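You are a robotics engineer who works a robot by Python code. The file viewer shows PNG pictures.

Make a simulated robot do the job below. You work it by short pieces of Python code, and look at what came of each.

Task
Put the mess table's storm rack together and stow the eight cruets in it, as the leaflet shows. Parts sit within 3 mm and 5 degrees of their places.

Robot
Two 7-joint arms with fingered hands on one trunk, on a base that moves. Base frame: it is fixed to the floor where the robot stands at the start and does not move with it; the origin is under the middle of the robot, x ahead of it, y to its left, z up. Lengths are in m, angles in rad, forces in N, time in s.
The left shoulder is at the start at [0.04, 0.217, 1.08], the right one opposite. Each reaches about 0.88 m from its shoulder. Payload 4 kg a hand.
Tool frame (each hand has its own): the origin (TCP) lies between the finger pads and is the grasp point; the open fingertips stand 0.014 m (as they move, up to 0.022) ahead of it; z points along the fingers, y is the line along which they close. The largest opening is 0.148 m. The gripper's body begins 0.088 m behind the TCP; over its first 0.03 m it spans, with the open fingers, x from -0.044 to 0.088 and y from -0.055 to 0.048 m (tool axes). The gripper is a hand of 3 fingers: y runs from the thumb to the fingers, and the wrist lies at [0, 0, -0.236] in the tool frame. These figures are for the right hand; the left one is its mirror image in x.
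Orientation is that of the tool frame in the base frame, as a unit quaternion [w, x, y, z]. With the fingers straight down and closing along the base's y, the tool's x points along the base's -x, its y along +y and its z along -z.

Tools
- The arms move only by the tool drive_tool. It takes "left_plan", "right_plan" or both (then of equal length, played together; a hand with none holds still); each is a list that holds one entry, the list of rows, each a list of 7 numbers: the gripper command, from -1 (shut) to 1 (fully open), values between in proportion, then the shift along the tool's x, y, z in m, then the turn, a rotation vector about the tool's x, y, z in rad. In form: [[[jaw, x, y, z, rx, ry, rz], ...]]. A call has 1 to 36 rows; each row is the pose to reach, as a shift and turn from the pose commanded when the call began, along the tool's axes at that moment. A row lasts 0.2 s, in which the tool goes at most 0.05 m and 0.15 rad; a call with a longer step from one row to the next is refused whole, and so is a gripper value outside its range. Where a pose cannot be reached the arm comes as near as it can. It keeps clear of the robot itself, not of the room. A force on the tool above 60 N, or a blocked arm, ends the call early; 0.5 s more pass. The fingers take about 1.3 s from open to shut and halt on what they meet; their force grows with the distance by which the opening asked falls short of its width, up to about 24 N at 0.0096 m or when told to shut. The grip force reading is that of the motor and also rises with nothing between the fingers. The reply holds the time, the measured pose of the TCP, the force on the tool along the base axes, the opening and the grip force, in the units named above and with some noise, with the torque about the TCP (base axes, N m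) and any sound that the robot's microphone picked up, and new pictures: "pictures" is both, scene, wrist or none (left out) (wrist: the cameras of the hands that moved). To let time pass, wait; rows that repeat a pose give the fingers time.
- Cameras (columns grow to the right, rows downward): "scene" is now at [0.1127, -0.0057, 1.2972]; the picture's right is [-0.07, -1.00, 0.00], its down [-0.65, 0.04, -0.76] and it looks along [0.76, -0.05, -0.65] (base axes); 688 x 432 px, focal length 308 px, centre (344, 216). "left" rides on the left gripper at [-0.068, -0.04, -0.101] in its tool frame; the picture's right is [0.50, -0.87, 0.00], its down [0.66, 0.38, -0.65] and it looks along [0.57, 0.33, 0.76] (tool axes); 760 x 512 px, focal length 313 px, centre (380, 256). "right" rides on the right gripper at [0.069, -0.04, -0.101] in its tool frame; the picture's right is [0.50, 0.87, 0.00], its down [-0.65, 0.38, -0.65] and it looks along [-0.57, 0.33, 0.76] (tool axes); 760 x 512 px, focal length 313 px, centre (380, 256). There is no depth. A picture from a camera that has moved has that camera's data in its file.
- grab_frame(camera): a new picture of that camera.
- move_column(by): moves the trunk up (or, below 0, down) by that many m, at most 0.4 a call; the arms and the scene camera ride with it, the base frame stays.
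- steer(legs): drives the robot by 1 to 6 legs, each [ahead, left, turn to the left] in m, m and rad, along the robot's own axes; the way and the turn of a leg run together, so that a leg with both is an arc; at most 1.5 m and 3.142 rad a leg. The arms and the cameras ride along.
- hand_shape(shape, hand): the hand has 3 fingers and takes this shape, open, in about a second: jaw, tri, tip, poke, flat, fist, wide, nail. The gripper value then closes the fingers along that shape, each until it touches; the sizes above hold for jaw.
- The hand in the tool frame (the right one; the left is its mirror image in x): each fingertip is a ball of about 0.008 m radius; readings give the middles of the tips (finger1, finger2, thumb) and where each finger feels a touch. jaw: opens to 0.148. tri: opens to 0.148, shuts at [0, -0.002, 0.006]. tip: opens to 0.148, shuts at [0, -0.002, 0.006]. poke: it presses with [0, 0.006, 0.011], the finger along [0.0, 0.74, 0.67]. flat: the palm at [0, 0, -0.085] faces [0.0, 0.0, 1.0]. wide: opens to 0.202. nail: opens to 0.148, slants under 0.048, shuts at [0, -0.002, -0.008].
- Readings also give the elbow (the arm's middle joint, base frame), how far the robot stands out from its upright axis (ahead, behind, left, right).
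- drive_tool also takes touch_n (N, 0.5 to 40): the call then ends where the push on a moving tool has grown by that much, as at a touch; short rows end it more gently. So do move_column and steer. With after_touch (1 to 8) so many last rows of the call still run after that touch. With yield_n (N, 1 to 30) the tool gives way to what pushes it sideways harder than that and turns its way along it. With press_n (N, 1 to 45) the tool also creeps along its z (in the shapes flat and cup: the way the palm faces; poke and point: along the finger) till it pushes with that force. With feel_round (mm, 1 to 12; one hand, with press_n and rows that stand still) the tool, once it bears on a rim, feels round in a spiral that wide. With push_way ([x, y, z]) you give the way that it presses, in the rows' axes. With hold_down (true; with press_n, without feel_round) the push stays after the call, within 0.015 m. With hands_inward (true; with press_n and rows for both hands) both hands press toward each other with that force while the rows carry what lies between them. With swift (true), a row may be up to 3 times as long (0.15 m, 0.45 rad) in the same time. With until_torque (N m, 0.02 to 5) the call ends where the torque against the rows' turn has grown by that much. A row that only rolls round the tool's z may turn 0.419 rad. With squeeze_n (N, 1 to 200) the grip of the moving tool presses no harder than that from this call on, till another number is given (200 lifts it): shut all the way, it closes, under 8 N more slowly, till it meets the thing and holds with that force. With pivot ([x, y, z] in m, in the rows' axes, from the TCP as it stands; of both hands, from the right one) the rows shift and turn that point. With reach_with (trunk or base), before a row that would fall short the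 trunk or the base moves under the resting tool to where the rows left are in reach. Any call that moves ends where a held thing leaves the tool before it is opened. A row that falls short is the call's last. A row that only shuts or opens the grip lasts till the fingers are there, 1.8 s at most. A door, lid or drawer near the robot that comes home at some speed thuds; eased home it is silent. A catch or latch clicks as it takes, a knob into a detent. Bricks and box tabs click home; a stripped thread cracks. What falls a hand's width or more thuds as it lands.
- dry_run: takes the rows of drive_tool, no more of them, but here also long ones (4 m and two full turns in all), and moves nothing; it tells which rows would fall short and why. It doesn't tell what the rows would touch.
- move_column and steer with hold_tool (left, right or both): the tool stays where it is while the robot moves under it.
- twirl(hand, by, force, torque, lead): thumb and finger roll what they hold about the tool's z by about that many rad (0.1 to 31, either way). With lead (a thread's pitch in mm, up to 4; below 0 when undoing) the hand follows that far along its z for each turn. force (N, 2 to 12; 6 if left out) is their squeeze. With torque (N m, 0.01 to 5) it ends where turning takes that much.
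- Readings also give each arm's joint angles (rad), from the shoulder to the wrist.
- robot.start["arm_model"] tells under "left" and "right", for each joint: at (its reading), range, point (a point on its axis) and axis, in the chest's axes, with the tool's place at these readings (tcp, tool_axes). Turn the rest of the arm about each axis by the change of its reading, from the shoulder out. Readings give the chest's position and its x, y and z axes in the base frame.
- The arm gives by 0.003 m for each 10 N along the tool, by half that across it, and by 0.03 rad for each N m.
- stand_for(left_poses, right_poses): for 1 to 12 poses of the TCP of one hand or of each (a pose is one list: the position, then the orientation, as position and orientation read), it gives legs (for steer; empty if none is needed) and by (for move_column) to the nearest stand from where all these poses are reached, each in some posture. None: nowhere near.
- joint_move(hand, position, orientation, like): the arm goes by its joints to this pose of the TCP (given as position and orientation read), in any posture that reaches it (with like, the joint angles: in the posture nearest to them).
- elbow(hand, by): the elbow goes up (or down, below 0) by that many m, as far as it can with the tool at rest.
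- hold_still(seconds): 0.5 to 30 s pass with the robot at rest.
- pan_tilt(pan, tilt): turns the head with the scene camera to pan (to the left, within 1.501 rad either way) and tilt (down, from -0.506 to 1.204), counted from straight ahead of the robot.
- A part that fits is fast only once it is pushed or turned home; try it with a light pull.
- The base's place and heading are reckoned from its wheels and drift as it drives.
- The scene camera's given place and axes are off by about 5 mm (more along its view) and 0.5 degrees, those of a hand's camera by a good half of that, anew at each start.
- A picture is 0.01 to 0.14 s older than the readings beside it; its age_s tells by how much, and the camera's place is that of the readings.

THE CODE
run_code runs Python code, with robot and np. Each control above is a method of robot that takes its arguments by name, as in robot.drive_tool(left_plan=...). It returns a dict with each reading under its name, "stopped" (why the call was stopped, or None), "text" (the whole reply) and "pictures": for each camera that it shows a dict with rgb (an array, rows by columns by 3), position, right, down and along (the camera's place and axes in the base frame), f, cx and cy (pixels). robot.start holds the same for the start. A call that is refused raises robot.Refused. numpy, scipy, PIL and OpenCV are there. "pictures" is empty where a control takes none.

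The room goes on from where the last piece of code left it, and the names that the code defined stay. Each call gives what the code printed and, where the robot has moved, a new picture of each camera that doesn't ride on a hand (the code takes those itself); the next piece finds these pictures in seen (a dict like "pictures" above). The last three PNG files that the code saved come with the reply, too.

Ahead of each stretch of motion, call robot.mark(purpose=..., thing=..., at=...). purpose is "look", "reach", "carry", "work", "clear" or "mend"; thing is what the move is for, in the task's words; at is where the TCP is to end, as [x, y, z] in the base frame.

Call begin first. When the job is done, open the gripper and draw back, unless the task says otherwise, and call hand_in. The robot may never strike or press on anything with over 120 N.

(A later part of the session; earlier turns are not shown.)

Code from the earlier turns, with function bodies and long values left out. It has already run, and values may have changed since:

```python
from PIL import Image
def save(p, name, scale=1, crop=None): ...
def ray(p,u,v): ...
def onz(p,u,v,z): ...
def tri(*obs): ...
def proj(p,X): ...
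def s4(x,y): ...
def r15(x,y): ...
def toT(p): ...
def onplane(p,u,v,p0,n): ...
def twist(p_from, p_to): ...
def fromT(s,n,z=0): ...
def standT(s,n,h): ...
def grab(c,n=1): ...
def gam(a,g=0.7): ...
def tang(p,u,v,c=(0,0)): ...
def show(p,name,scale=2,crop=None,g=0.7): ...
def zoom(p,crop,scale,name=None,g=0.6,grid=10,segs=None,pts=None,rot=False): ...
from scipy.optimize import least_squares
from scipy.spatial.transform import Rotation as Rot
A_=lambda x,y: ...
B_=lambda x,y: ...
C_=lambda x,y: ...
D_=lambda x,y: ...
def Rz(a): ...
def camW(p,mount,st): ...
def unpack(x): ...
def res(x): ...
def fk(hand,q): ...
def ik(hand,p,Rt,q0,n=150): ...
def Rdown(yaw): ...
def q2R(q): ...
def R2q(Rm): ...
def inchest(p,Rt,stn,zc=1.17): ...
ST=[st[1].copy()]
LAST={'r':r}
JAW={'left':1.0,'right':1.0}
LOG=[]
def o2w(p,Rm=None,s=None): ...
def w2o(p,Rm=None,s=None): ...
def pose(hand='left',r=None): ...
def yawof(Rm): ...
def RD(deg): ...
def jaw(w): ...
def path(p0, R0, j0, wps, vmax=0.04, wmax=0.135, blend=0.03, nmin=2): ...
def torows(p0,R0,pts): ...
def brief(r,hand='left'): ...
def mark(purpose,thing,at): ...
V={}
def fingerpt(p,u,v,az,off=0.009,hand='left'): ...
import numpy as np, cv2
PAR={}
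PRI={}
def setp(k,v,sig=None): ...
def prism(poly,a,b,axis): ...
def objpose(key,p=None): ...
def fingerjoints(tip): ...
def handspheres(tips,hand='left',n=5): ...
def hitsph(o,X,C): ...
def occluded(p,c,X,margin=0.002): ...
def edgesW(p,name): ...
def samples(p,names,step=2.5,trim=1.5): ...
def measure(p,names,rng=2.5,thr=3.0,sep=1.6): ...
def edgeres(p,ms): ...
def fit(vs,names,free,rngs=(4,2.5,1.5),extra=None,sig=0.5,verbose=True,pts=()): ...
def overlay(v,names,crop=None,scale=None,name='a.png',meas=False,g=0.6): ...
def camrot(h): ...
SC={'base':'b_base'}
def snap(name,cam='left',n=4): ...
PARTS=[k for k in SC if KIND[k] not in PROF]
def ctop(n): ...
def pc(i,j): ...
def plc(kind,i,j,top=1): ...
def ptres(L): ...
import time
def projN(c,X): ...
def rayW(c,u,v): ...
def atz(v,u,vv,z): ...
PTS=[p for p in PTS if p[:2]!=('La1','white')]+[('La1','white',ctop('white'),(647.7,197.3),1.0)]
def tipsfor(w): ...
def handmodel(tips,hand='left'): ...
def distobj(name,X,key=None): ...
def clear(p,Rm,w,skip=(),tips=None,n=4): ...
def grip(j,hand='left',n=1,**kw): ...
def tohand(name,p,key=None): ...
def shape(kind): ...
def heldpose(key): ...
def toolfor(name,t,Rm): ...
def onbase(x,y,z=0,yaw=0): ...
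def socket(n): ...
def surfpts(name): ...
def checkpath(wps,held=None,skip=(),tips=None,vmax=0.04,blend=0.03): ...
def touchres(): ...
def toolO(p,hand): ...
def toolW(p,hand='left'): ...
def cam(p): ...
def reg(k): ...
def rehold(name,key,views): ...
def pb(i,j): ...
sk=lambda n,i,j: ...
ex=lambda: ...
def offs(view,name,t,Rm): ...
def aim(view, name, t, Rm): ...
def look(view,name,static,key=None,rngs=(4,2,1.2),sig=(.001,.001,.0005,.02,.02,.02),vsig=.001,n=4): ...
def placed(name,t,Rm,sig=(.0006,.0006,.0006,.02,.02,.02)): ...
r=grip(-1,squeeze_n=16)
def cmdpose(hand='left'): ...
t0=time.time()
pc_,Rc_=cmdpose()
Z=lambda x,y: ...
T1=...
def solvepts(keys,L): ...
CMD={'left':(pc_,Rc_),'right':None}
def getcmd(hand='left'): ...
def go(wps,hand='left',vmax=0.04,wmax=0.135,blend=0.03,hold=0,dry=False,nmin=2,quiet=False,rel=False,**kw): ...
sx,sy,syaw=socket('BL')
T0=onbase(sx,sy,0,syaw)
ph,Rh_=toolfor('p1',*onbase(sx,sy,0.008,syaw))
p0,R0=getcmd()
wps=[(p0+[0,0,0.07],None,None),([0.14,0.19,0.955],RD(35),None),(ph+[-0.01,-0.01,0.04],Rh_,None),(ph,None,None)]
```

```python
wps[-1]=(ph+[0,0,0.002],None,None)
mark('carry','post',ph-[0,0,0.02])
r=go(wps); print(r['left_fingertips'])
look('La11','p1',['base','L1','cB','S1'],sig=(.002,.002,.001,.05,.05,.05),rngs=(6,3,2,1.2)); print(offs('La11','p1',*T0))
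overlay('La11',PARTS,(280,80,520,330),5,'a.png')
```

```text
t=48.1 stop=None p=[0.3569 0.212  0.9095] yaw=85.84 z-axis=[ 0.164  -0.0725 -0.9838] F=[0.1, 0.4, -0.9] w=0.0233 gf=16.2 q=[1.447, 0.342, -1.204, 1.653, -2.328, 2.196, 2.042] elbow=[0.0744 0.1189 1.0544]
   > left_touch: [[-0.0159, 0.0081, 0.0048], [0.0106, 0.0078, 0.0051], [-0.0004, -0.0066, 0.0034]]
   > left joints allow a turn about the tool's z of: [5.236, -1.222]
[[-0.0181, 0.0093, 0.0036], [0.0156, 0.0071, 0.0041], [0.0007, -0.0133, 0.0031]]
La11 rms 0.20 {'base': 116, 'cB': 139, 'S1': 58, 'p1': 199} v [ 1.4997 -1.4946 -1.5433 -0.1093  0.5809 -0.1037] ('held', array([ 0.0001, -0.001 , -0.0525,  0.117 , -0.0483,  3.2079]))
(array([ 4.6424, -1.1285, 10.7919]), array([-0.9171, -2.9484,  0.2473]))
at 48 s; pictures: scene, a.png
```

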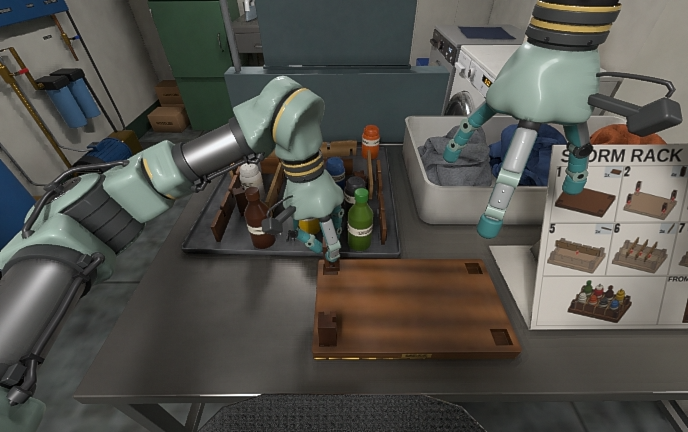

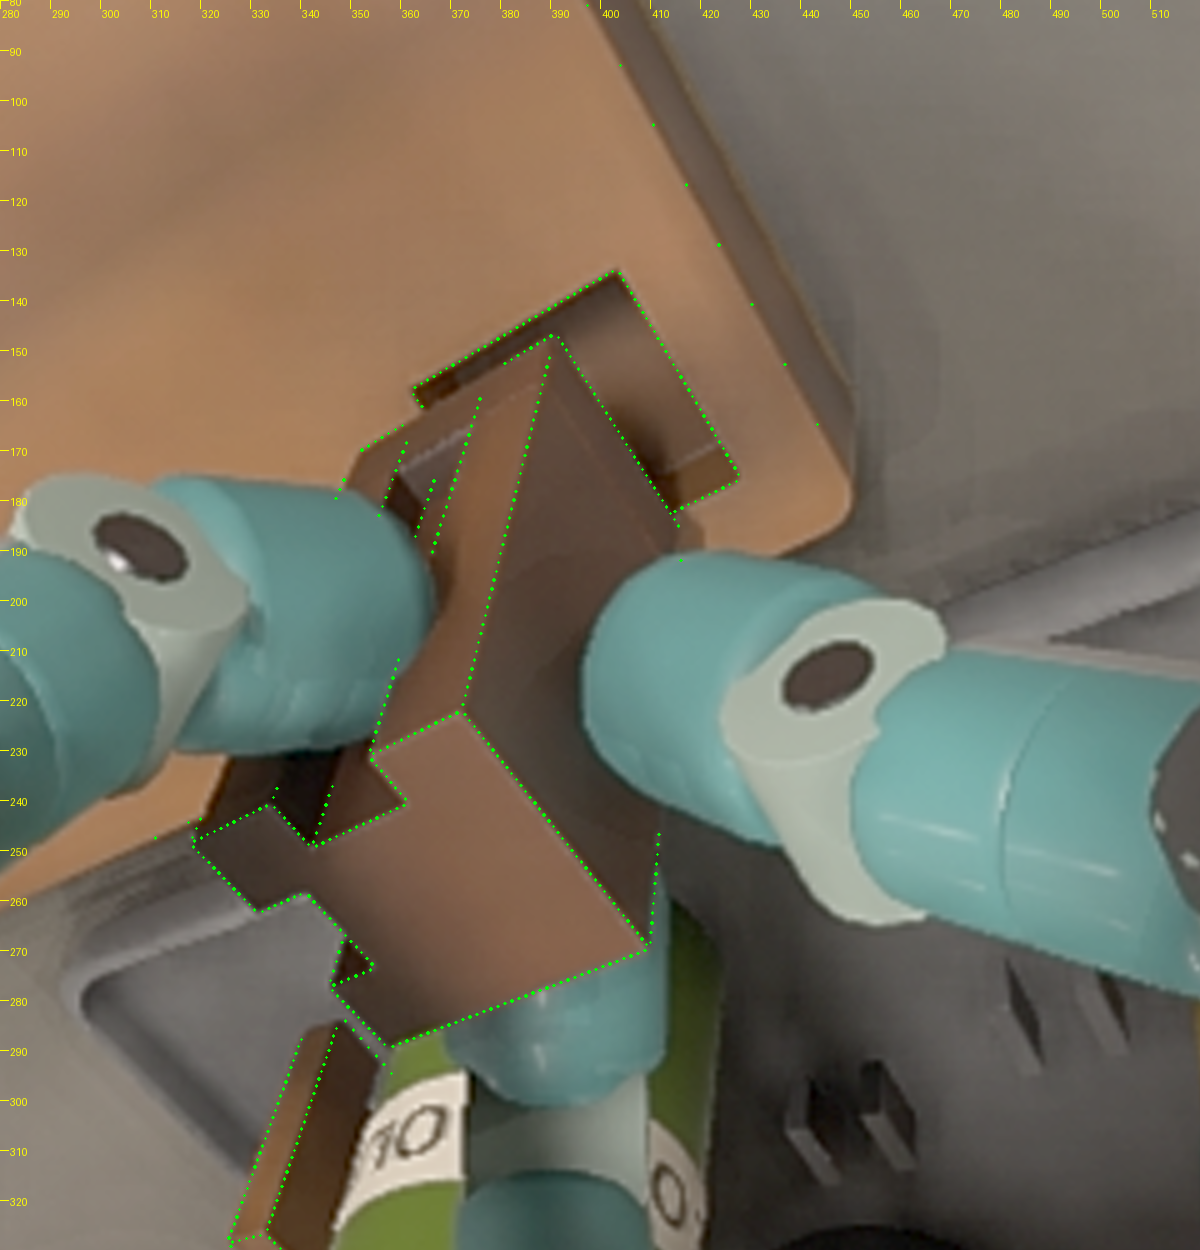

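```python
r=go([(*aim('La11','p1',*onbase(sx,sy,0.0025,syaw)),None)],vmax=0.008,rel=True)
look('La12','p1',['base','L1','cB','S1']); print(offs('La12','p1',*T0))
overlay('La12',PARTS,(320,100,460,290),7,'a.png')
```

```text
t=49.3 stop=None p=[0.3545 0.2113 0.901 ] yaw=86.11 z-axis=[ 0.1123 -0.0587 -0.9919] F=[0.8, 0.6, 0.5] w=0.0241 gf=15.8 q=[1.463, 0.332, -1.25, 1.653, -2.353, 2.21, 2.046] elbow=[0.0806 0.1215 1.0606]
   > left_touch: [[-0.0152, 0.0058, 0.0042], [0.0105, 0.0065, 0.0054], [0.0005, -0.0065, 0.0031]]
   > left joints allow a turn about the tool's z of: [5.236, -1.222]
La12 rms 0.19 {'base': 72, 'cB': 173, 'S1': 57, 'p1': 195} v [ 0.2026 -0.2632 -1.0127 -0.2608  0.1196  0.0693] ('held', array([-0.    ,  0.0014, -0.0523,  0.1446, -0.0498,  3.191 ]))
(array([-4.314 ,  0.063 ,  2.2662]), array([ 0.0347,  1.6941, -0.7341]))
at 49 s; pictures: scene, a.png
```

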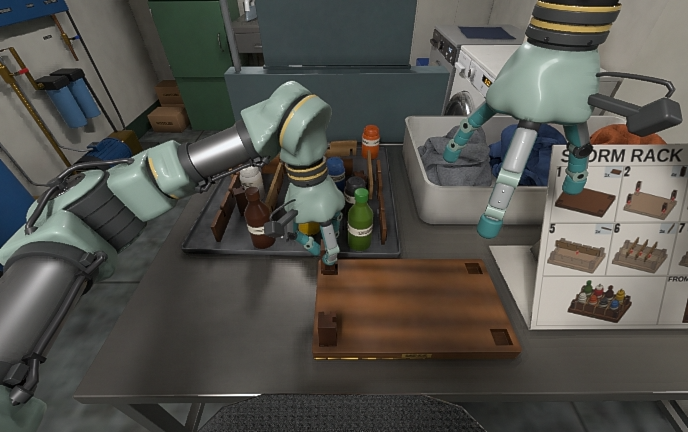

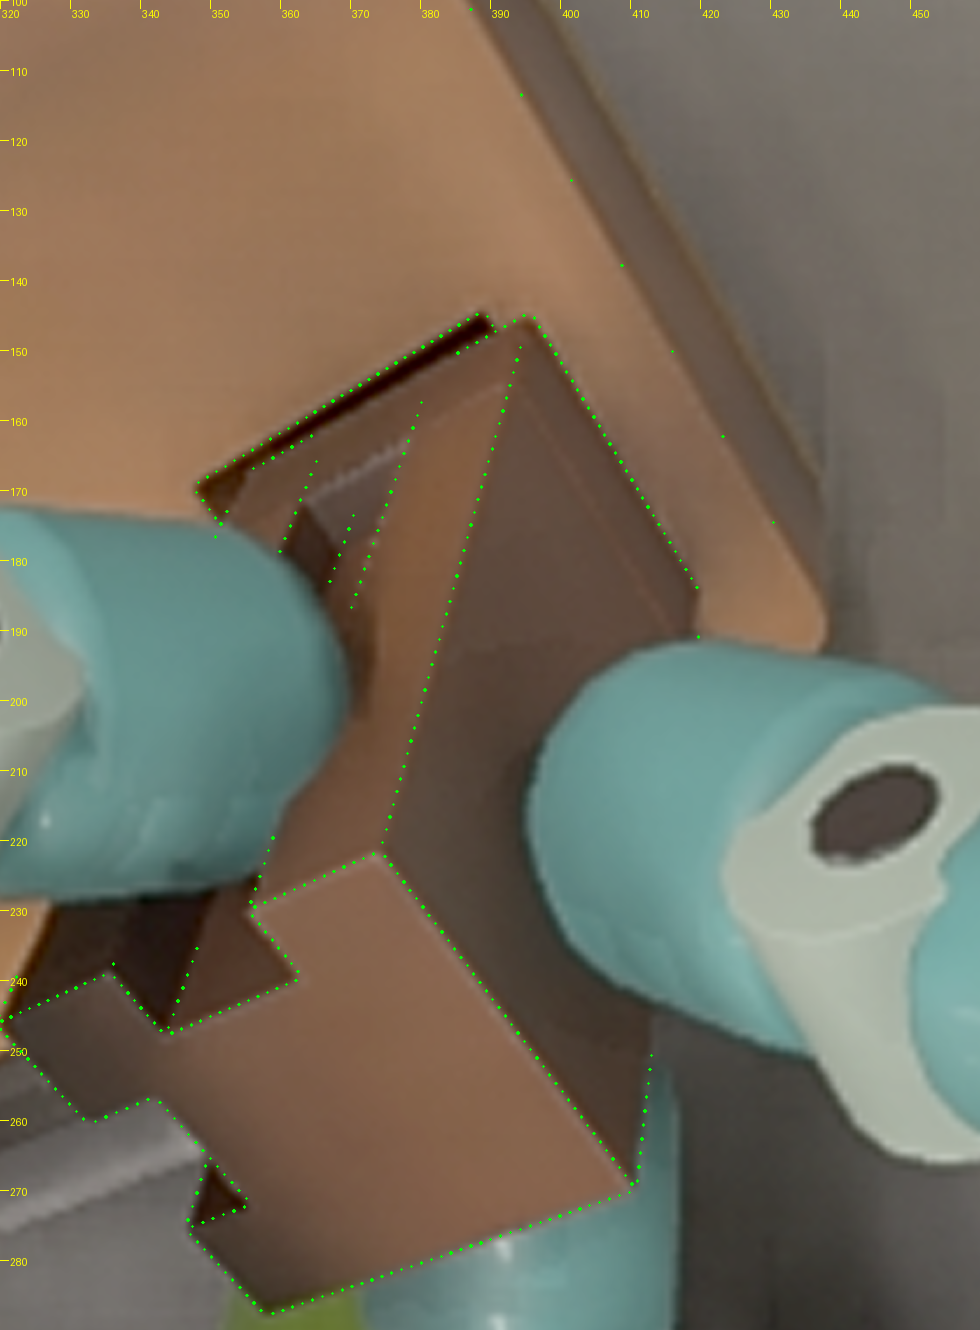

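```python
def objrows(view,name,t,Rm,steps,hand='left'):
    # steps: (dx,dy,dz in mm, rx,ry,rz in degrees) of the held part about its foot, in the base board's axes
    Rb=objpose('b_base')[1]; p0,R0=pose(hand,V[view]['r']); pts=[]
    for s in steps:
        pa,Ra=aim(view,name,t+Rb@np.array(s[:3])/1000,Rot.from_rotvec(Rb@np.radians(s[3:6])).as_matrix()@Rm); pts.append((pa,Ra,JAW[hand]))
    return torows(p0,R0,pts),[float(v) for v in R0.T@np.array([0,0,-1.])]
def run(rows,hand='left',**kw):
    rr=robot.drive_tool(**{hand+'_plan':[rows]},**kw); LAST['r']=rr; LOG.append(rr); CMD[hand]=None; JAW[hand]=rows[-1][0]; brief(rr,hand); return rr
z=2.3
steps=[(-3.3,-1.2,z,-1.3,2,0),(-2.3,-2,z,-2.5,2.5,0)]+[(d,d,z,-2.5,2.5,0) for d in(-1.6,-1,-0.4,0.2,0.8,1.3,1.3)]+[(0.8,0.8,z,-1.8,1.8,0),(0.4,0.4,z,-1,1,0)]+[(0,0,z,0,0,0)]*3
rows,way=objrows('La12','p1',*T0,steps)
r=run(rows,press_n=3,push_way=way)
look('La13','p1',['base','L1','cB','S1'],sig=(.002,.002,.001,.05,.05,.05),rngs=(6,3,2,1.2)); print(offs('La13','p1',*T0))
overlay('La13',PARTS,(320,100,460,290),7,'a.png')
```

```text
t=52.6 stop=None p=[0.3564 0.2096 0.8895] yaw=86.59 z-axis=[ 0.1401 -0.0552 -0.9886] F=[0.6, -0.5, -0.3] w=0.0237 gf=16.2 q=[1.424, 0.34, -1.23, 1.67, -2.361, 2.176, 2.07] elbow=[0.0764 0.1158 1.0453]
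   > left_mean force: [-0.17, 0.43, 0.12]
   > left_touch: [[-0.0159, 0.0075, 0.0045], [0.0103, 0.0071, 0.005], [-0.0003, -0.0058, 0.003]]
   > right_mean force: [-0.11, -0.01, 0.18]
   > left joints allow a turn about the tool's z of: [5.236, -1.222]
La13 rms 0.19 {'base': 88, 'cB': 142, 'S1': 63, 'p1': 171} v [ 0.778   1.2423 -0.105   0.2537  0.9144 -0.3929] ('held', array([ 0.0001,  0.0005, -0.0524,  0.1455, -0.0516,  3.1907]))
(array([ 0.5709,  0.2562, -8.1903]), array([ 0.325 ,  0.137 , -0.1781]))
at 53 s; pictures: scene, a.png
```

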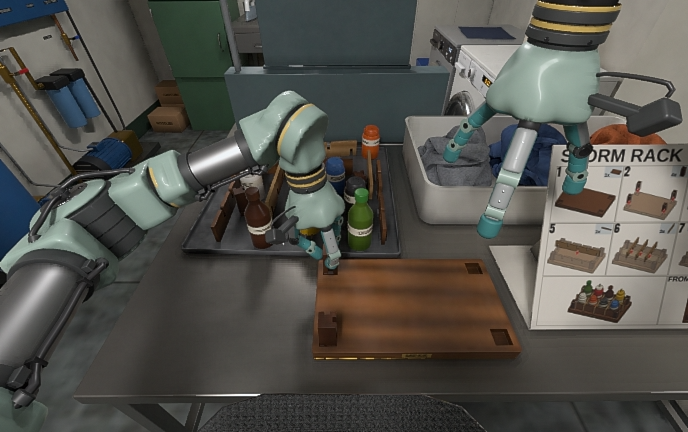

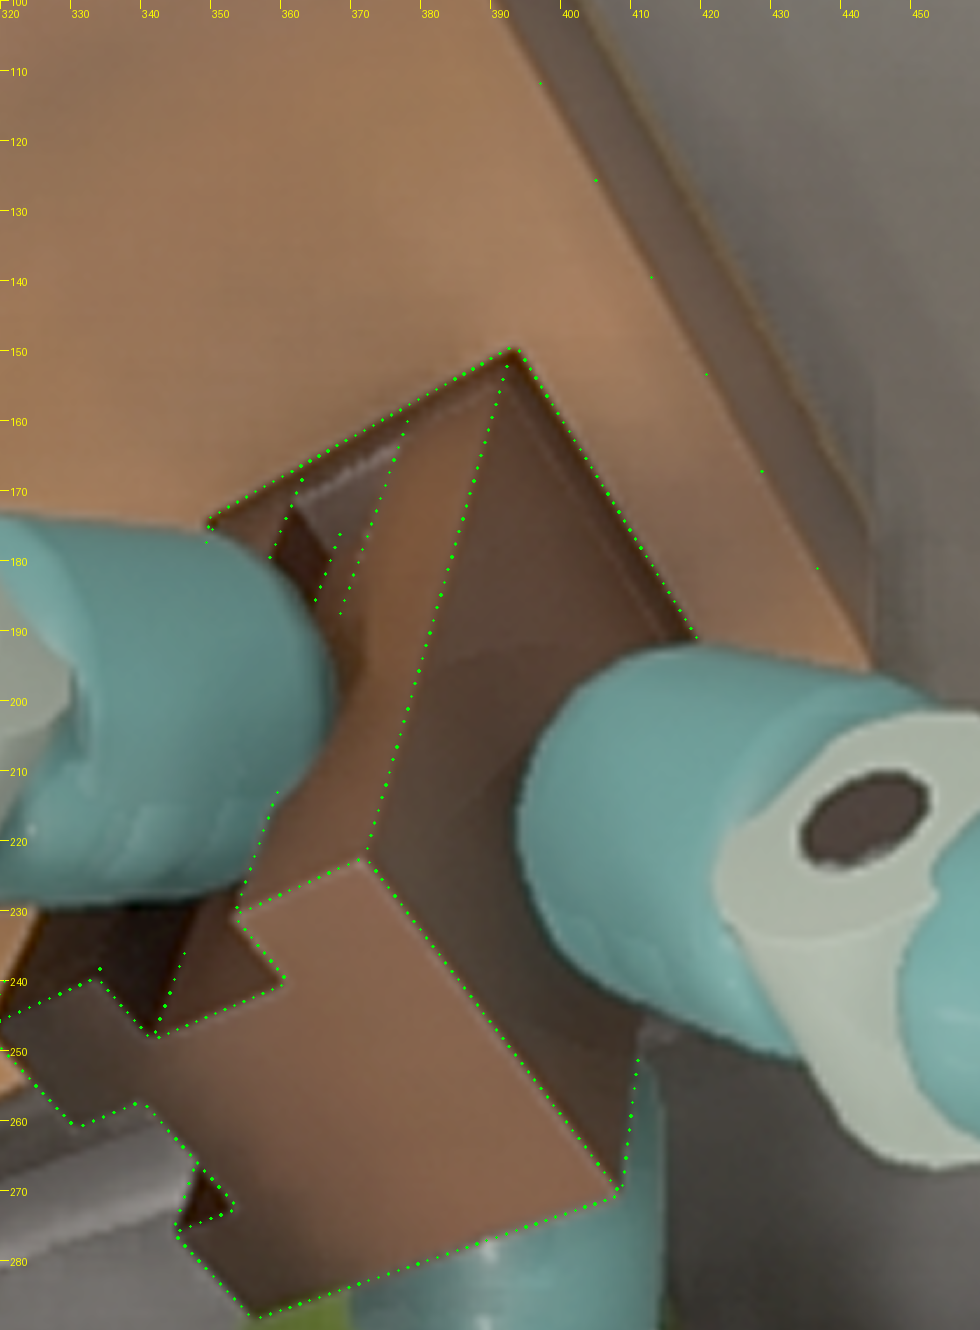

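```python
p0,R0=pose()
r=go([(p0+[0,0,-0.008],None,None)],vmax=0.004,rel=True,touch_n=4)
look('La14','p1',['base','L1','cB','S1']); print(offs('La14','p1',*T0))
mark('clear','post',p0+[0,-0.02,0.07])
r=grip(jaw(0.052))
placed('p1',*onbase(sx,sy,-0.012,syaw)); snap('La15')
fit(['La15'],['p1','base','cB','S1'],['f_p1','v_La15'],rngs=(3,1.5),verbose=False); print('p1 seat',offs('La15','p1',*onbase(sx,sy,-0.012,syaw)))
p0,R0=getcmd()
wps=[(p0-R0[:,2]*0.045,None,None),([0.31,0.17,1.0],RD(60),None)]
checkpath(wps)
r=go(wps)
snap('La16'); snap('Sa16','scene'); snap('Ra16','right')
show(V['La16'],'a.png',2)
```

```text
t=54.1 stop=stopped in row 5 (left hand): the force on the tool changed by as much as was asked; the commanded pose now lies on the row's line, as far along as the tool got p=[0.3556 0.2096 0.8862] yaw=86.59 z-axis=[ 0.1401 -0.0552 -0.9886] F=[-0.6, -0.3, 1.0] w=0.0237 gf=16.0 q=[1.419, 0.342, -1.232, 1.672, -2.361, 2.171, 2.072] elbow=[0.0735 0.1173 1.0436]
   > left_touch: [[-0.0157, 0.0074, 0.0049], [0.0112, 0.006, 0.0044], [-0.0002, -0.0058, 0.0028]]
   > left joints allow a turn about the tool's z of: [5.236, -1.222]
   > stopped in row 5 (left hand): the force on the tool changed by as much as was asked; the commanded pose now lies on the row's line, as far along as the tool got
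La14 rms 0.19 {'base': 89, 'cB': 132, 'S1': 63, 'p1': 170} v [ 1.2279  1.079  -0.0437 -0.319   0.6118 -0.7991] ('held', array([ 0.    ,  0.0001, -0.0523,  0.1388, -0.0489,  3.195 ]))
(array([  0.6622,  -0.0682, -11.2369]), array([ 0.0991, -0.2418,  0.0371]))
t=55.5 stop=None p=[0.3554 0.2097 0.8857] yaw=86.51 z-axis=[ 0.1388 -0.0537 -0.9889] F=[-0.2, 0.8, -0.1] w=0.0515 gf=0.0 q=[1.417, 0.344, -1.232, 1.674, -2.363, 2.169, 2.072] elbow=[0.0734 0.1189 1.0433]
   > left_mean force: [0.07, -0.07, 0.8]
   > right_mean force: [0.04, 0.01, -0.09]
   > left joints allow a turn about the tool's z of: [5.236, -1.222]
   tips [[-0.0296, 0.0175, 0.006], [0.0307, 0.0167, 0.0055], [-0.0003, -0.0333, 0.0059]] torque [0.03, 0.0, -0.01]
p1 seat (array([ 0.2549, -0.3515,  1.0504]), array([ 0.1029, -0.0579,  0.2509]))
  clear ('hand', 'p1') (5.8, array([0.354, 0.21 , 0.9  ]))
  clear ('hand', 'green') (26.9, array([0.355, 0.21 , 0.889]))
  clear ('hand', 'base') (28.2, array([0.355, 0.21 , 0.889]))
  clear ('hand', 'p2') (71.3, array([0.355, 0.21 , 0.889]))
  clear ('hand', 'yellow') (74.2, array([0.355, 0.21 , 0.889]))
  clear ('hand', 'brown') (86.8, array([0.344, 0.205, 0.939]))
t=57.5 stop=None p=[0.3104 0.1697 1.0004] yaw=59.85 z-axis=[-0.0045  0.0003 -1.    ] F=[0.6, 0.0, -0.3] w=0.0516 gf=0.0 q=[1.761, 0.415, -1.33, 1.806, -2.178, 2.321, 1.646] elbow=[0.0504 0.1055 1.1598]
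   > left joints allow a turn about the tool's z of: [4.712, -1.745]
at 57 s; pictures: scene, a.png
```

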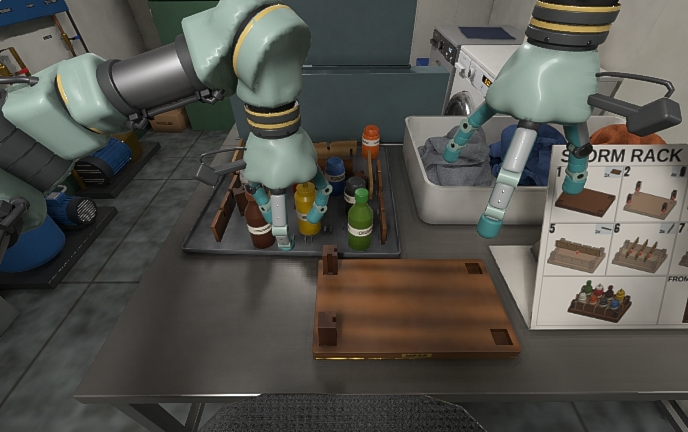

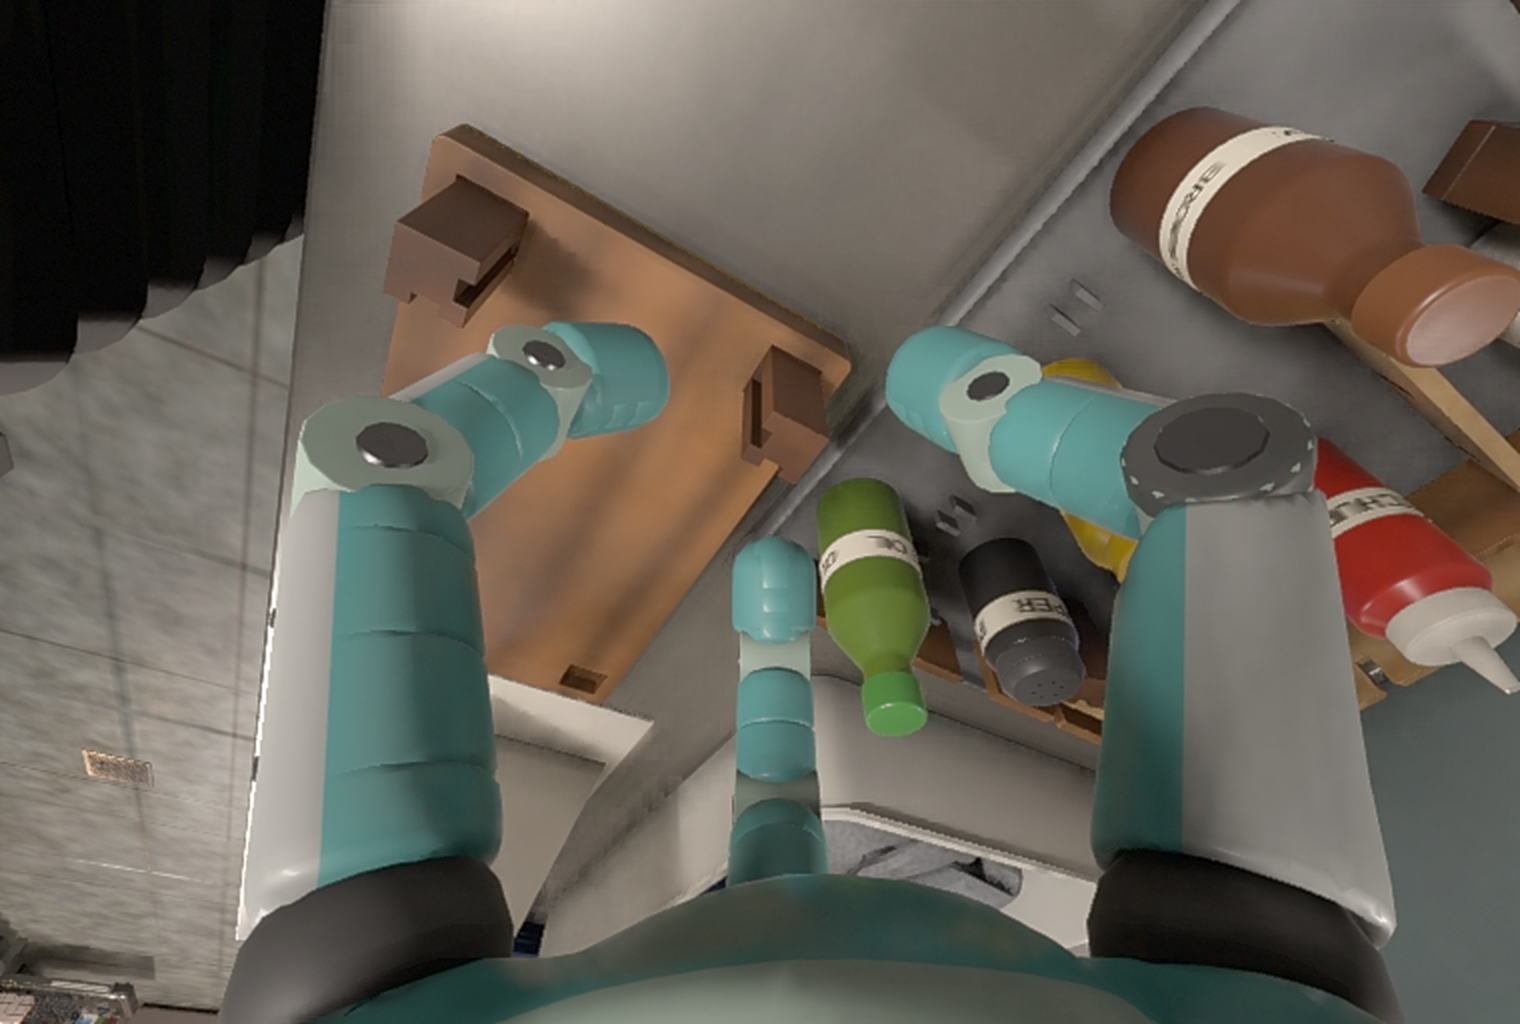

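```python
for k in V:
    if V[k]['cam']!='scene': PRI['v_'+k]=(np.zeros(6),np.array([.0007]*3+[.001]*3))
vs=['S3','R3','S0','R0','La1','La2','La3','La4','La5','La8','La9','La11','La12','La15','La16','Sa16','Ra16','Sa4']
def keysof(vs): return list(dict.fromkeys(k for v in vs for k in V[v]['sc'].values()))
SHP=['ztray','hc','post','postc','base','plate','long','short','div','cross']
t0=time.time()
fit(vs,PARTS,['m_scene','m_right','m_left','st90']+SHP+keysof(vs)+['v_'+v for v in vs],rngs=(2.5,1.3),extra=lambda:np.r_[ptres(PTS),touchres()],verbose=2)
print(time.time()-t0)
ims=[zoom(V['S0'],(312,185,345,222),14),zoom(V['R3'],(485,325,525,375),11),zoom(V['S3'],(225,178,255,218),14),zoom(V['R0'],(380,280,415,330),11)]
W_=sum(i.width for i in ims); im=Image.new('RGB',(W_,600)); x=0
for i in ims: im.paste(i,(x,0)); x+=i.width
im.save('a.png')
```

```text
rms {'S3': (633, 0.22), 'R3': (754, 0.25), 'S0': (580, 0.25), 'R0': (834, 0.24), 'La1': (936, 0.23), 'La2': (626, 0.23), 'La3': (526, 0.18), 'La4': (400, 0.17), 'La5': (381, 0.17), 'La8': (372, 0.2), 'La9': (666, 0.26), 'La11': (536, 0.18), 'La12': (530, 0.18), 'La15': (562, 0.18), 'La16': (580, 0.26), 'Sa16': (429, 0.22), 'Ra16': (839, 0.25), 'Sa4': (374, 0.25)}
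  m_scene [ 0.0024 -0.0035 -0.0031 -0.0001 -0.0037 -0.0002] +- [0.74 0.67 0.92 0.74 1.01 0.91]
  m_right [ 0.0007 -0.0036  0.0025  0.0015  0.0066  0.0008] +- [0.64 0.54 0.74 0.64 0.93 1.  ]
  m_left [-0.0028  0.0011  0.0003  0.0002 -0.0025  0.0014] +- [0.28 0.25 0.36 0.4  0.77 0.83]
  st90 [-0.4789  0.5768 -0.2559] +- [0.92 0.98 0.96]
  ztray [0.8242] +- [0.3]
  hc [0.0903 0.1397 0.1362] +- [0.55 0.45 0.5 ]
  post [0.0257 0.065  0.0092 0.0049] +- [0.04 0.11 0.03 0.02]
  postc [-0.] +- [0.05]
  base [0.3195 0.1838 0.2721 0.1361 0.0271 0.012 ] +- [0.4  0.23 0.34 0.17 0.05 5.  ]
  plate [0.008  0.0092 0.068 ] +- [0.03 0.04 0.1 ]
  long [0.2543 0.0469 0.0234 0.018 ] +- [0.33 0.08 0.08 4.  ]
  short [0.1183 0.0471 0.0236 0.018 ] +- [0.33 0.11 1.09 4.  ]
  div [0.3039 0.0473 0.0232 0.0236] +- [0.71 0.17 0.62 0.57]
  cross [0.1673 0.0472 0.018  0.0241] +- [0.25 0.08 4.   0.12]
  b_base [ 0.4989  0.1392  0.8452 -0.0036] +- [0.33 0.29 0.31 1.06]
  t_p1 [0.066  0.2939 3.0512] +- [0.36 0.34 1.86]
  t_p2 [ 0.0734  0.3392 -1.7023] +- [0.36 0.35 2.18]
  t_p3 [0.1524 0.4016 2.0283] +- [0.34 0.33 3.36]
  t_p4 [0.4296 0.4648 0.2114] +- [ 0.36  0.39 10.56]
  t_L1 [0.1185 0.4273 1.5676] +- [0.36 0.37 1.11]
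  t_L2 [ 0.2884  0.5668 -0.0385] +- [0.42 0.45 1.28]
  t_S1 [0.4752 0.348  1.5276] +- [0.32 0.33 1.67]
  t_S2 [0.4818 0.4982 1.5283] +- [0.41 0.45 2.17]
  t_D [0.2791 0.6476 0.1286] +- [0.51 0.55 1.5 ]
  t_cA [0.0913 0.6016 1.6296] +- [0.51 0.55 1.91]
  t_cB [0.2193 0.4636 1.5275] +- [0.34 0.36 1.1 ]
  t_cC [0.4602 0.529  1.5411] +- [0.42 0.45 1.71]
  t_red [0.2814 0.4874 0.    ] +- [  0.98   0.67 200.  ]
  t_yellow [0.3125 0.3432 0.    ] +- [  0.94   0.7  200.  ]
  t_green [0.4231 0.296  0.    ] +- [  0.9    0.89 200.  ]
  t_brown [0.2175 0.3039 0.    ] +- [  0.89   0.66 200.  ]
  t_white [0.1644 0.4619 0.    ] +- [  0.79   0.6  200.  ]
  t_orange [0.4718 0.659  0.    ] +- [  1.27   1.4  200.  ]
  t_blue [0.3691 0.4828 0.    ] +- [  1.8    1.85 200.  ]
  t_black [0.4168 0.399  0.    ] +- [  1.11   1.37 200.  ]
  h_p2 [-0.0014  0.0024 -0.0559  0.0451  0.0064 -1.5632] +- [0.22 0.25 0.33 1.5  1.45 2.78]
  h_p2b [-0.0015  0.0011 -0.0565  0.0471  0.0116 -1.5702] +- [0.22 0.25 0.32 1.66 1.61 2.7 ]
  h_La5 [-0.0016  0.0017 -0.0562  0.0625  0.0116 -1.5718] +- [0.24 0.27 0.3  2.06 1.62 2.98]
  f_p2 [ 0.3632  0.0724  0.8342  0.0046 -0.0017 -0.0024] +- [0.29 0.29 0.3  1.86 1.73 2.64]
  h_La11 [ 0.0002 -0.0013 -0.0531  0.1168 -0.0483  3.2084] +- [0.23 0.25 0.31 1.41 1.68 2.5 ]
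  h_La12 [-0.      0.0011 -0.0528  0.1444 -0.0497  3.1913] +- [0.23 0.24 0.29 1.32 1.68 2.53]
  f_p1 [ 0.3637  0.2075  0.8342  0.0018 -0.0012 -1.5704] +- [0.25 0.23 0.3  1.85 2.1  2.22]
  v_S3 [-0.0003  0.0001  0.0001  0.0005 -0.0003  0.0001] +- [0.61 0.61 0.55 0.74 0.69 0.63]
  v_R3 [ 0.0001  0.0006 -0.0001  0.0001  0.     -0.0001] +- [0.47 0.47 0.43 0.68 0.68 0.66]
  v_S0 [ 0.0008 -0.0002 -0.0004 -0.0001  0.0005  0.    ] +- [0.77 0.69 0.71 0.74 0.81 0.79]
  v_R0 [0.0002 0.0003 0.0006 0.0002 0.0004 0.0001] +- [0.62 0.63 0.46 0.71 0.7  0.84]
  v_La1 [ 0.0003 -0.0012  0.0001 -0.0002  0.0007  0.0006] +- [0.31 0.31 0.23 0.45 0.47 0.4 ]
  v_La2 [-0.0004  0.0004  0.0001 -0.0001 -0.0009 -0.001 ] +- [0.31 0.31 0.21 0.55 0.48 0.47]
  v_La3 [ 0.0005  0.0002 -0.0005  0.0003 -0.0008 -0.0002] +- [0.32 0.31 0.21 0.63 0.48 0.49]
  v_La4 [-0.0006  0.      0.0006 -0.0006 -0.0002 -0.0009] +- [0.21 0.21 0.24 0.69 0.56 0.4 ]
  v_La5 [-0.0004  0.      0.0014 -0.0003 -0.0006  0.0001] +- [0.21 0.22 0.24 0.69 0.57 0.42]
  v_La8 [-0.0009  0.0009 -0.0009 -0.0005  0.0001  0.0006] +- [0.21 0.21 0.22 0.61 0.5  0.45]
  v_La9 [-0.0001  0.0008 -0.0008  0.0006  0.      0.0002] +- [0.31 0.3  0.21 0.5  0.46 0.44]
  v_La11 [ 0.001  -0.0016 -0.0015  0.0004  0.0004 -0.0001] +- [0.22 0.22 0.21 0.58 0.53 0.37]
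  v_La12 [-0.0002 -0.0004 -0.0009 -0.      0.0001  0.0001] +- [0.22 0.22 0.22 0.65 0.55 0.4 ]
  v_La15 [ 0.0009  0.0009  0.     -0.0001  0.0001  0.    ] +- [0.22 0.21 0.22 0.63 0.51 0.4 ]
  v_La16 [ 0.0002 -0.0003  0.001  -0.     -0.0005  0.0003] +- [0.21 0.21 0.25 0.51 0.56 0.38]
  v_Sa16 [-0.0002 -0.0002  0.0001 -0.0002 -0.0002  0.    ] +- [0.62 0.62 0.55 0.79 0.7  0.65]
  v_Ra16 [ 0.0003 -0.001  -0.0009  0.0001  0.0004  0.0004] +- [0.47 0.47 0.43 0.68 0.68 0.66]
  v_Sa4 [-0.0001 -0.      0.0001 -0.0001 -0.0002 -0.0001] +- [0.63 0.63 0.55 0.82 0.72 0.65]
24.912230968475342
at 57 s; pictures: a.png
```

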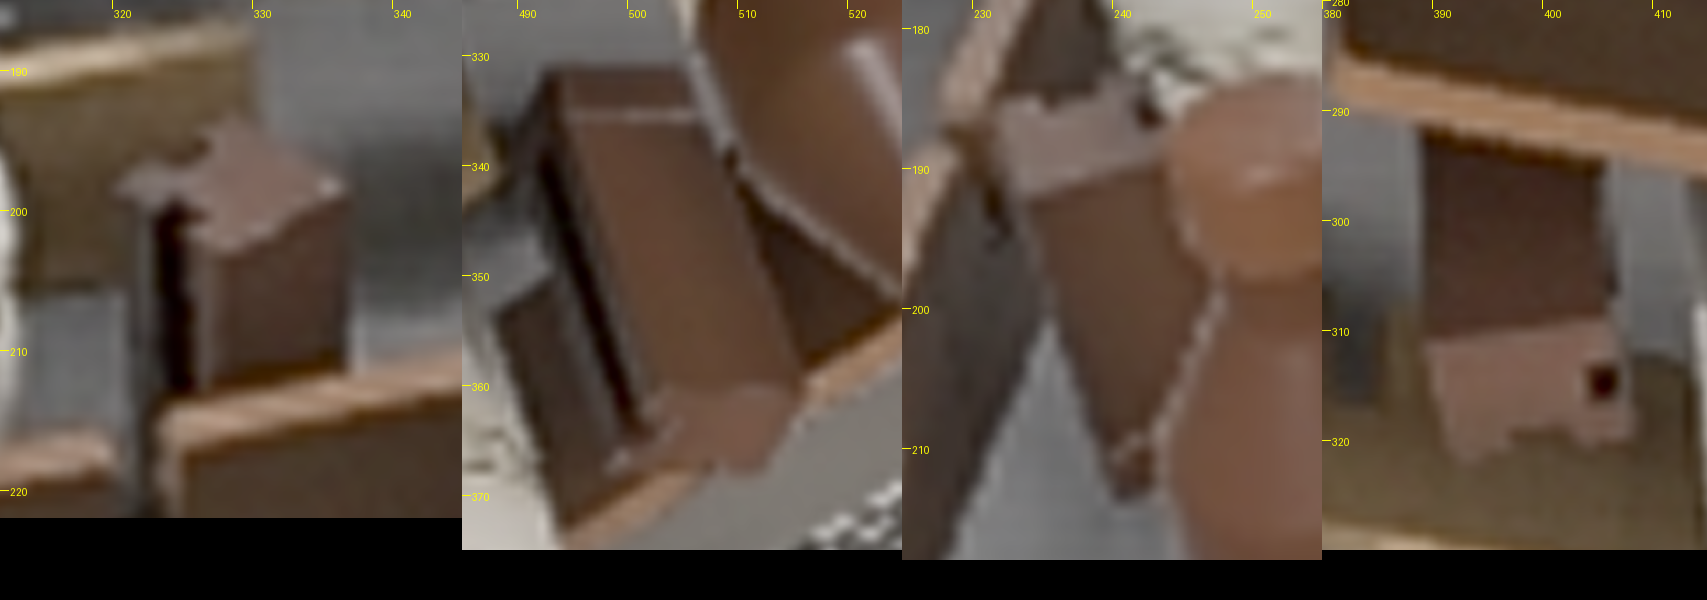

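```python
PAR['t_p3'][2]-=np.pi/2; PRI['t_p3'][0][2]=PAR['t_p3'][2]
PAR['base'][5]=0.011; PRI['base'][0][5]=0.011
ZT=0.8222
for v,u,w in [('S3',70,392.5),('S3',150,392),('S3',560,391),('S0',516,229),('La16',326/2,10/2),('La16',287/2,500/2),('La1',92/2,444/2),('La2',36/2,642/2)]: print(v,atz(v,u,w,ZT))
print('leg foot',[atz('S0',u,w,0.0) for u,w in((430,378),(442,378),(436,381))])
print('shelf',atz('S0',385/1,369,0.2),atz('S0',400,326,0.45))
print('box',atz('S3',224,70,1.0),[atz('S3',238,140,ZT),atz('S3',400,140,ZT)])
o,d=rayW(cam(V['S3']),224,70); t=(0.77-o[1])/d[1]; print('box top',o+t*d)
o,d=rayW(cam(V['S3']),448,70); t=(0.77-o[1])/d[1]; print('box top',o+t*d)
print('bin',atz('S3',412,170,0.93),atz('S3',405,115,0.93),atz('S3',425,220,ZT), tri((cam(V['S3']),406,116),(cam(V['S0']),186.5,120.5)))
print('tray',atz('S3',180,245,0.83),atz('S3',399,249,0.83),atz('S3',386,146,0.83),atz('S0',186.5,278,0.83))
print('leaflet',atz('S3',490,243,ZT),atz('S3',531,326,ZT),tri((cam(V['S3']),556,141),(cam(V['S0']),327.5,43.75)))
def robotW(r=None):
    x=(r or LAST['r'])['robot x, y, heading']; p=o2w([x[0],x[1],0]); return np.array([p[0],p[1],x[2]+ST[-1][2]])
print(robotW(),LAST['r']['chest position'])
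zoom(V['S3'],(40,360,260,432),6,'a.png',g=0.5)
```

```text
S3 [-0.0031  0.0013  0.8222]
S3 [0.111  0.0009 0.8222]
S3 [ 0.695  -0.0034  0.8222]
S0 [-0.009   0.0069  0.8222]
La16 [0.3285 0.0004 0.8222]
La16 [0.5834 0.0039 0.8222]
La1 [-0.0056  0.0084  0.8222]
La2 [-0.0044  0.0134  0.8222]
leg foot [array([0.009 , 0.0503, 0.    ]), array([-0.0063,  0.0046,  0.    ]), array([-0.0086,  0.0335,  0.    ])]
shelf [0.0262 0.2584 0.2   ] [0.0365 0.228  0.45  ]
box [0.0133 0.8827 1.    ] [array([0.0486, 0.7548, 0.8222]), array([0.5755, 0.7465, 0.8222])]
box top [0.0537 0.77   1.0323]
box top [0.6923 0.77   1.0283]
bin [0.5397 0.404  0.93  ] [0.5694 0.6912 0.93  ] [0.5774 0.3602 0.8222] (array([0.5755, 0.6987, 0.9295]), [0.0055, 0.0055])
tray [0.0475 0.2806 0.83  ] [0.5028 0.2639 0.83  ] [0.5236 0.6934 0.83  ] [0.0729 0.7087 0.83  ]
leaflet [0.7004 0.2858 0.8222] [0.6997 0.096  0.8222] (array([0.6985, 0.2405, 1.0806]), [0.0035, 0.0035])
[ 0.3842 -0.2774  1.5582] [1.0842, -0.6271, 1.0893]
at 57 s; pictures: a.png
```

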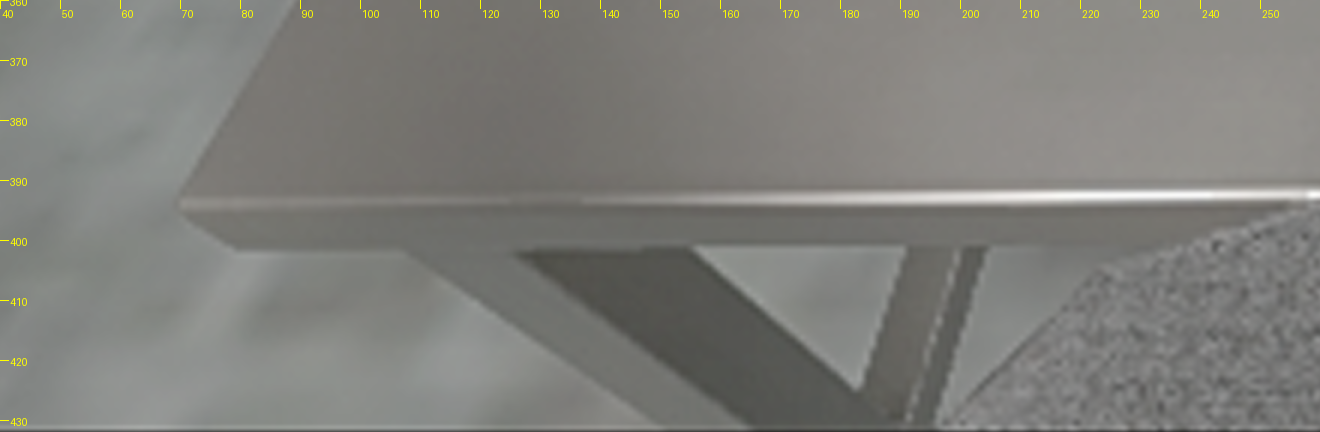

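```python
def newstand(rr):
    ST.append(ST[-1].copy()); k='st%d'%(len(ST)-1); setp(k,ST[-1]); LAST['r']=rr; LOG.append(rr); CMD['left']=CMD['right']=None
def drive(targets,**kw):
    w=[robotW()]+[np.array([x,y,np.radians(h)]) for x,y,h in targets]
    rr=robot.steer(legs=[twist(a,b) for a,b in zip(w,w[1:])],**kw); newstand(rr); brief(rr); print('   robot',robotW(),np.degrees(robotW()[2])); return rr
def relocate(views,names=None,rngs=(12,8,5,3,1.5)):
    k='st%d'%(len(ST)-1); names=names or [n for n in PARTS if SC[n][0]!='h']
    before=robotW()
    for v in views: PRI['v_'+v]=(np.zeros(6),np.array([.0007]*3+[.001]*3))
    fit(views,names,[k]+['v_'+v for v in views],rngs=rngs,verbose=True)
    old=ST[-1].copy(); ST[-1]=PAR[k].copy(); CMD['left']=CMD['right']=None
    print('   robot',robotW(),np.degrees(robotW()[2]),'shift',(robotW()-before)*1000)
mark('reach','post',[0.152,0.402,0.885])
r=robot.move_column(by=0.07); LAST['r']=r; LOG.append(r)
r=drive([(0.222,-0.255,30)])
snap('Sb1','scene'); snap('Lb1'); snap('Rb1','right')
overlay('Sb1',PARTS,(0,0,688,432),2,'a.png'); overlay('Lb1',PARTS,(0,0,760,512),1.5,'b.png'); overlay('Rb1',PARTS,(0,0,760,512),1.5,'c.png')
```

```text
t=62.0 stop=None p=[0.565  0.0358 1.0709] yaw=0.79 z-axis=[-0.002   0.0002 -1.    ] F=[-0.2, -1.1, 0.3] w=0.0516 gf=0.0 q=[1.758, 0.414, -1.323, 1.805, -2.187, 2.334, 1.637] elbow=[0.3757 0.2279 1.2295]
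   robot [ 0.2211 -0.2537  0.5292] 30.319511792859878
at 62 s; pictures: scene, a.png, b.png, c.png
```

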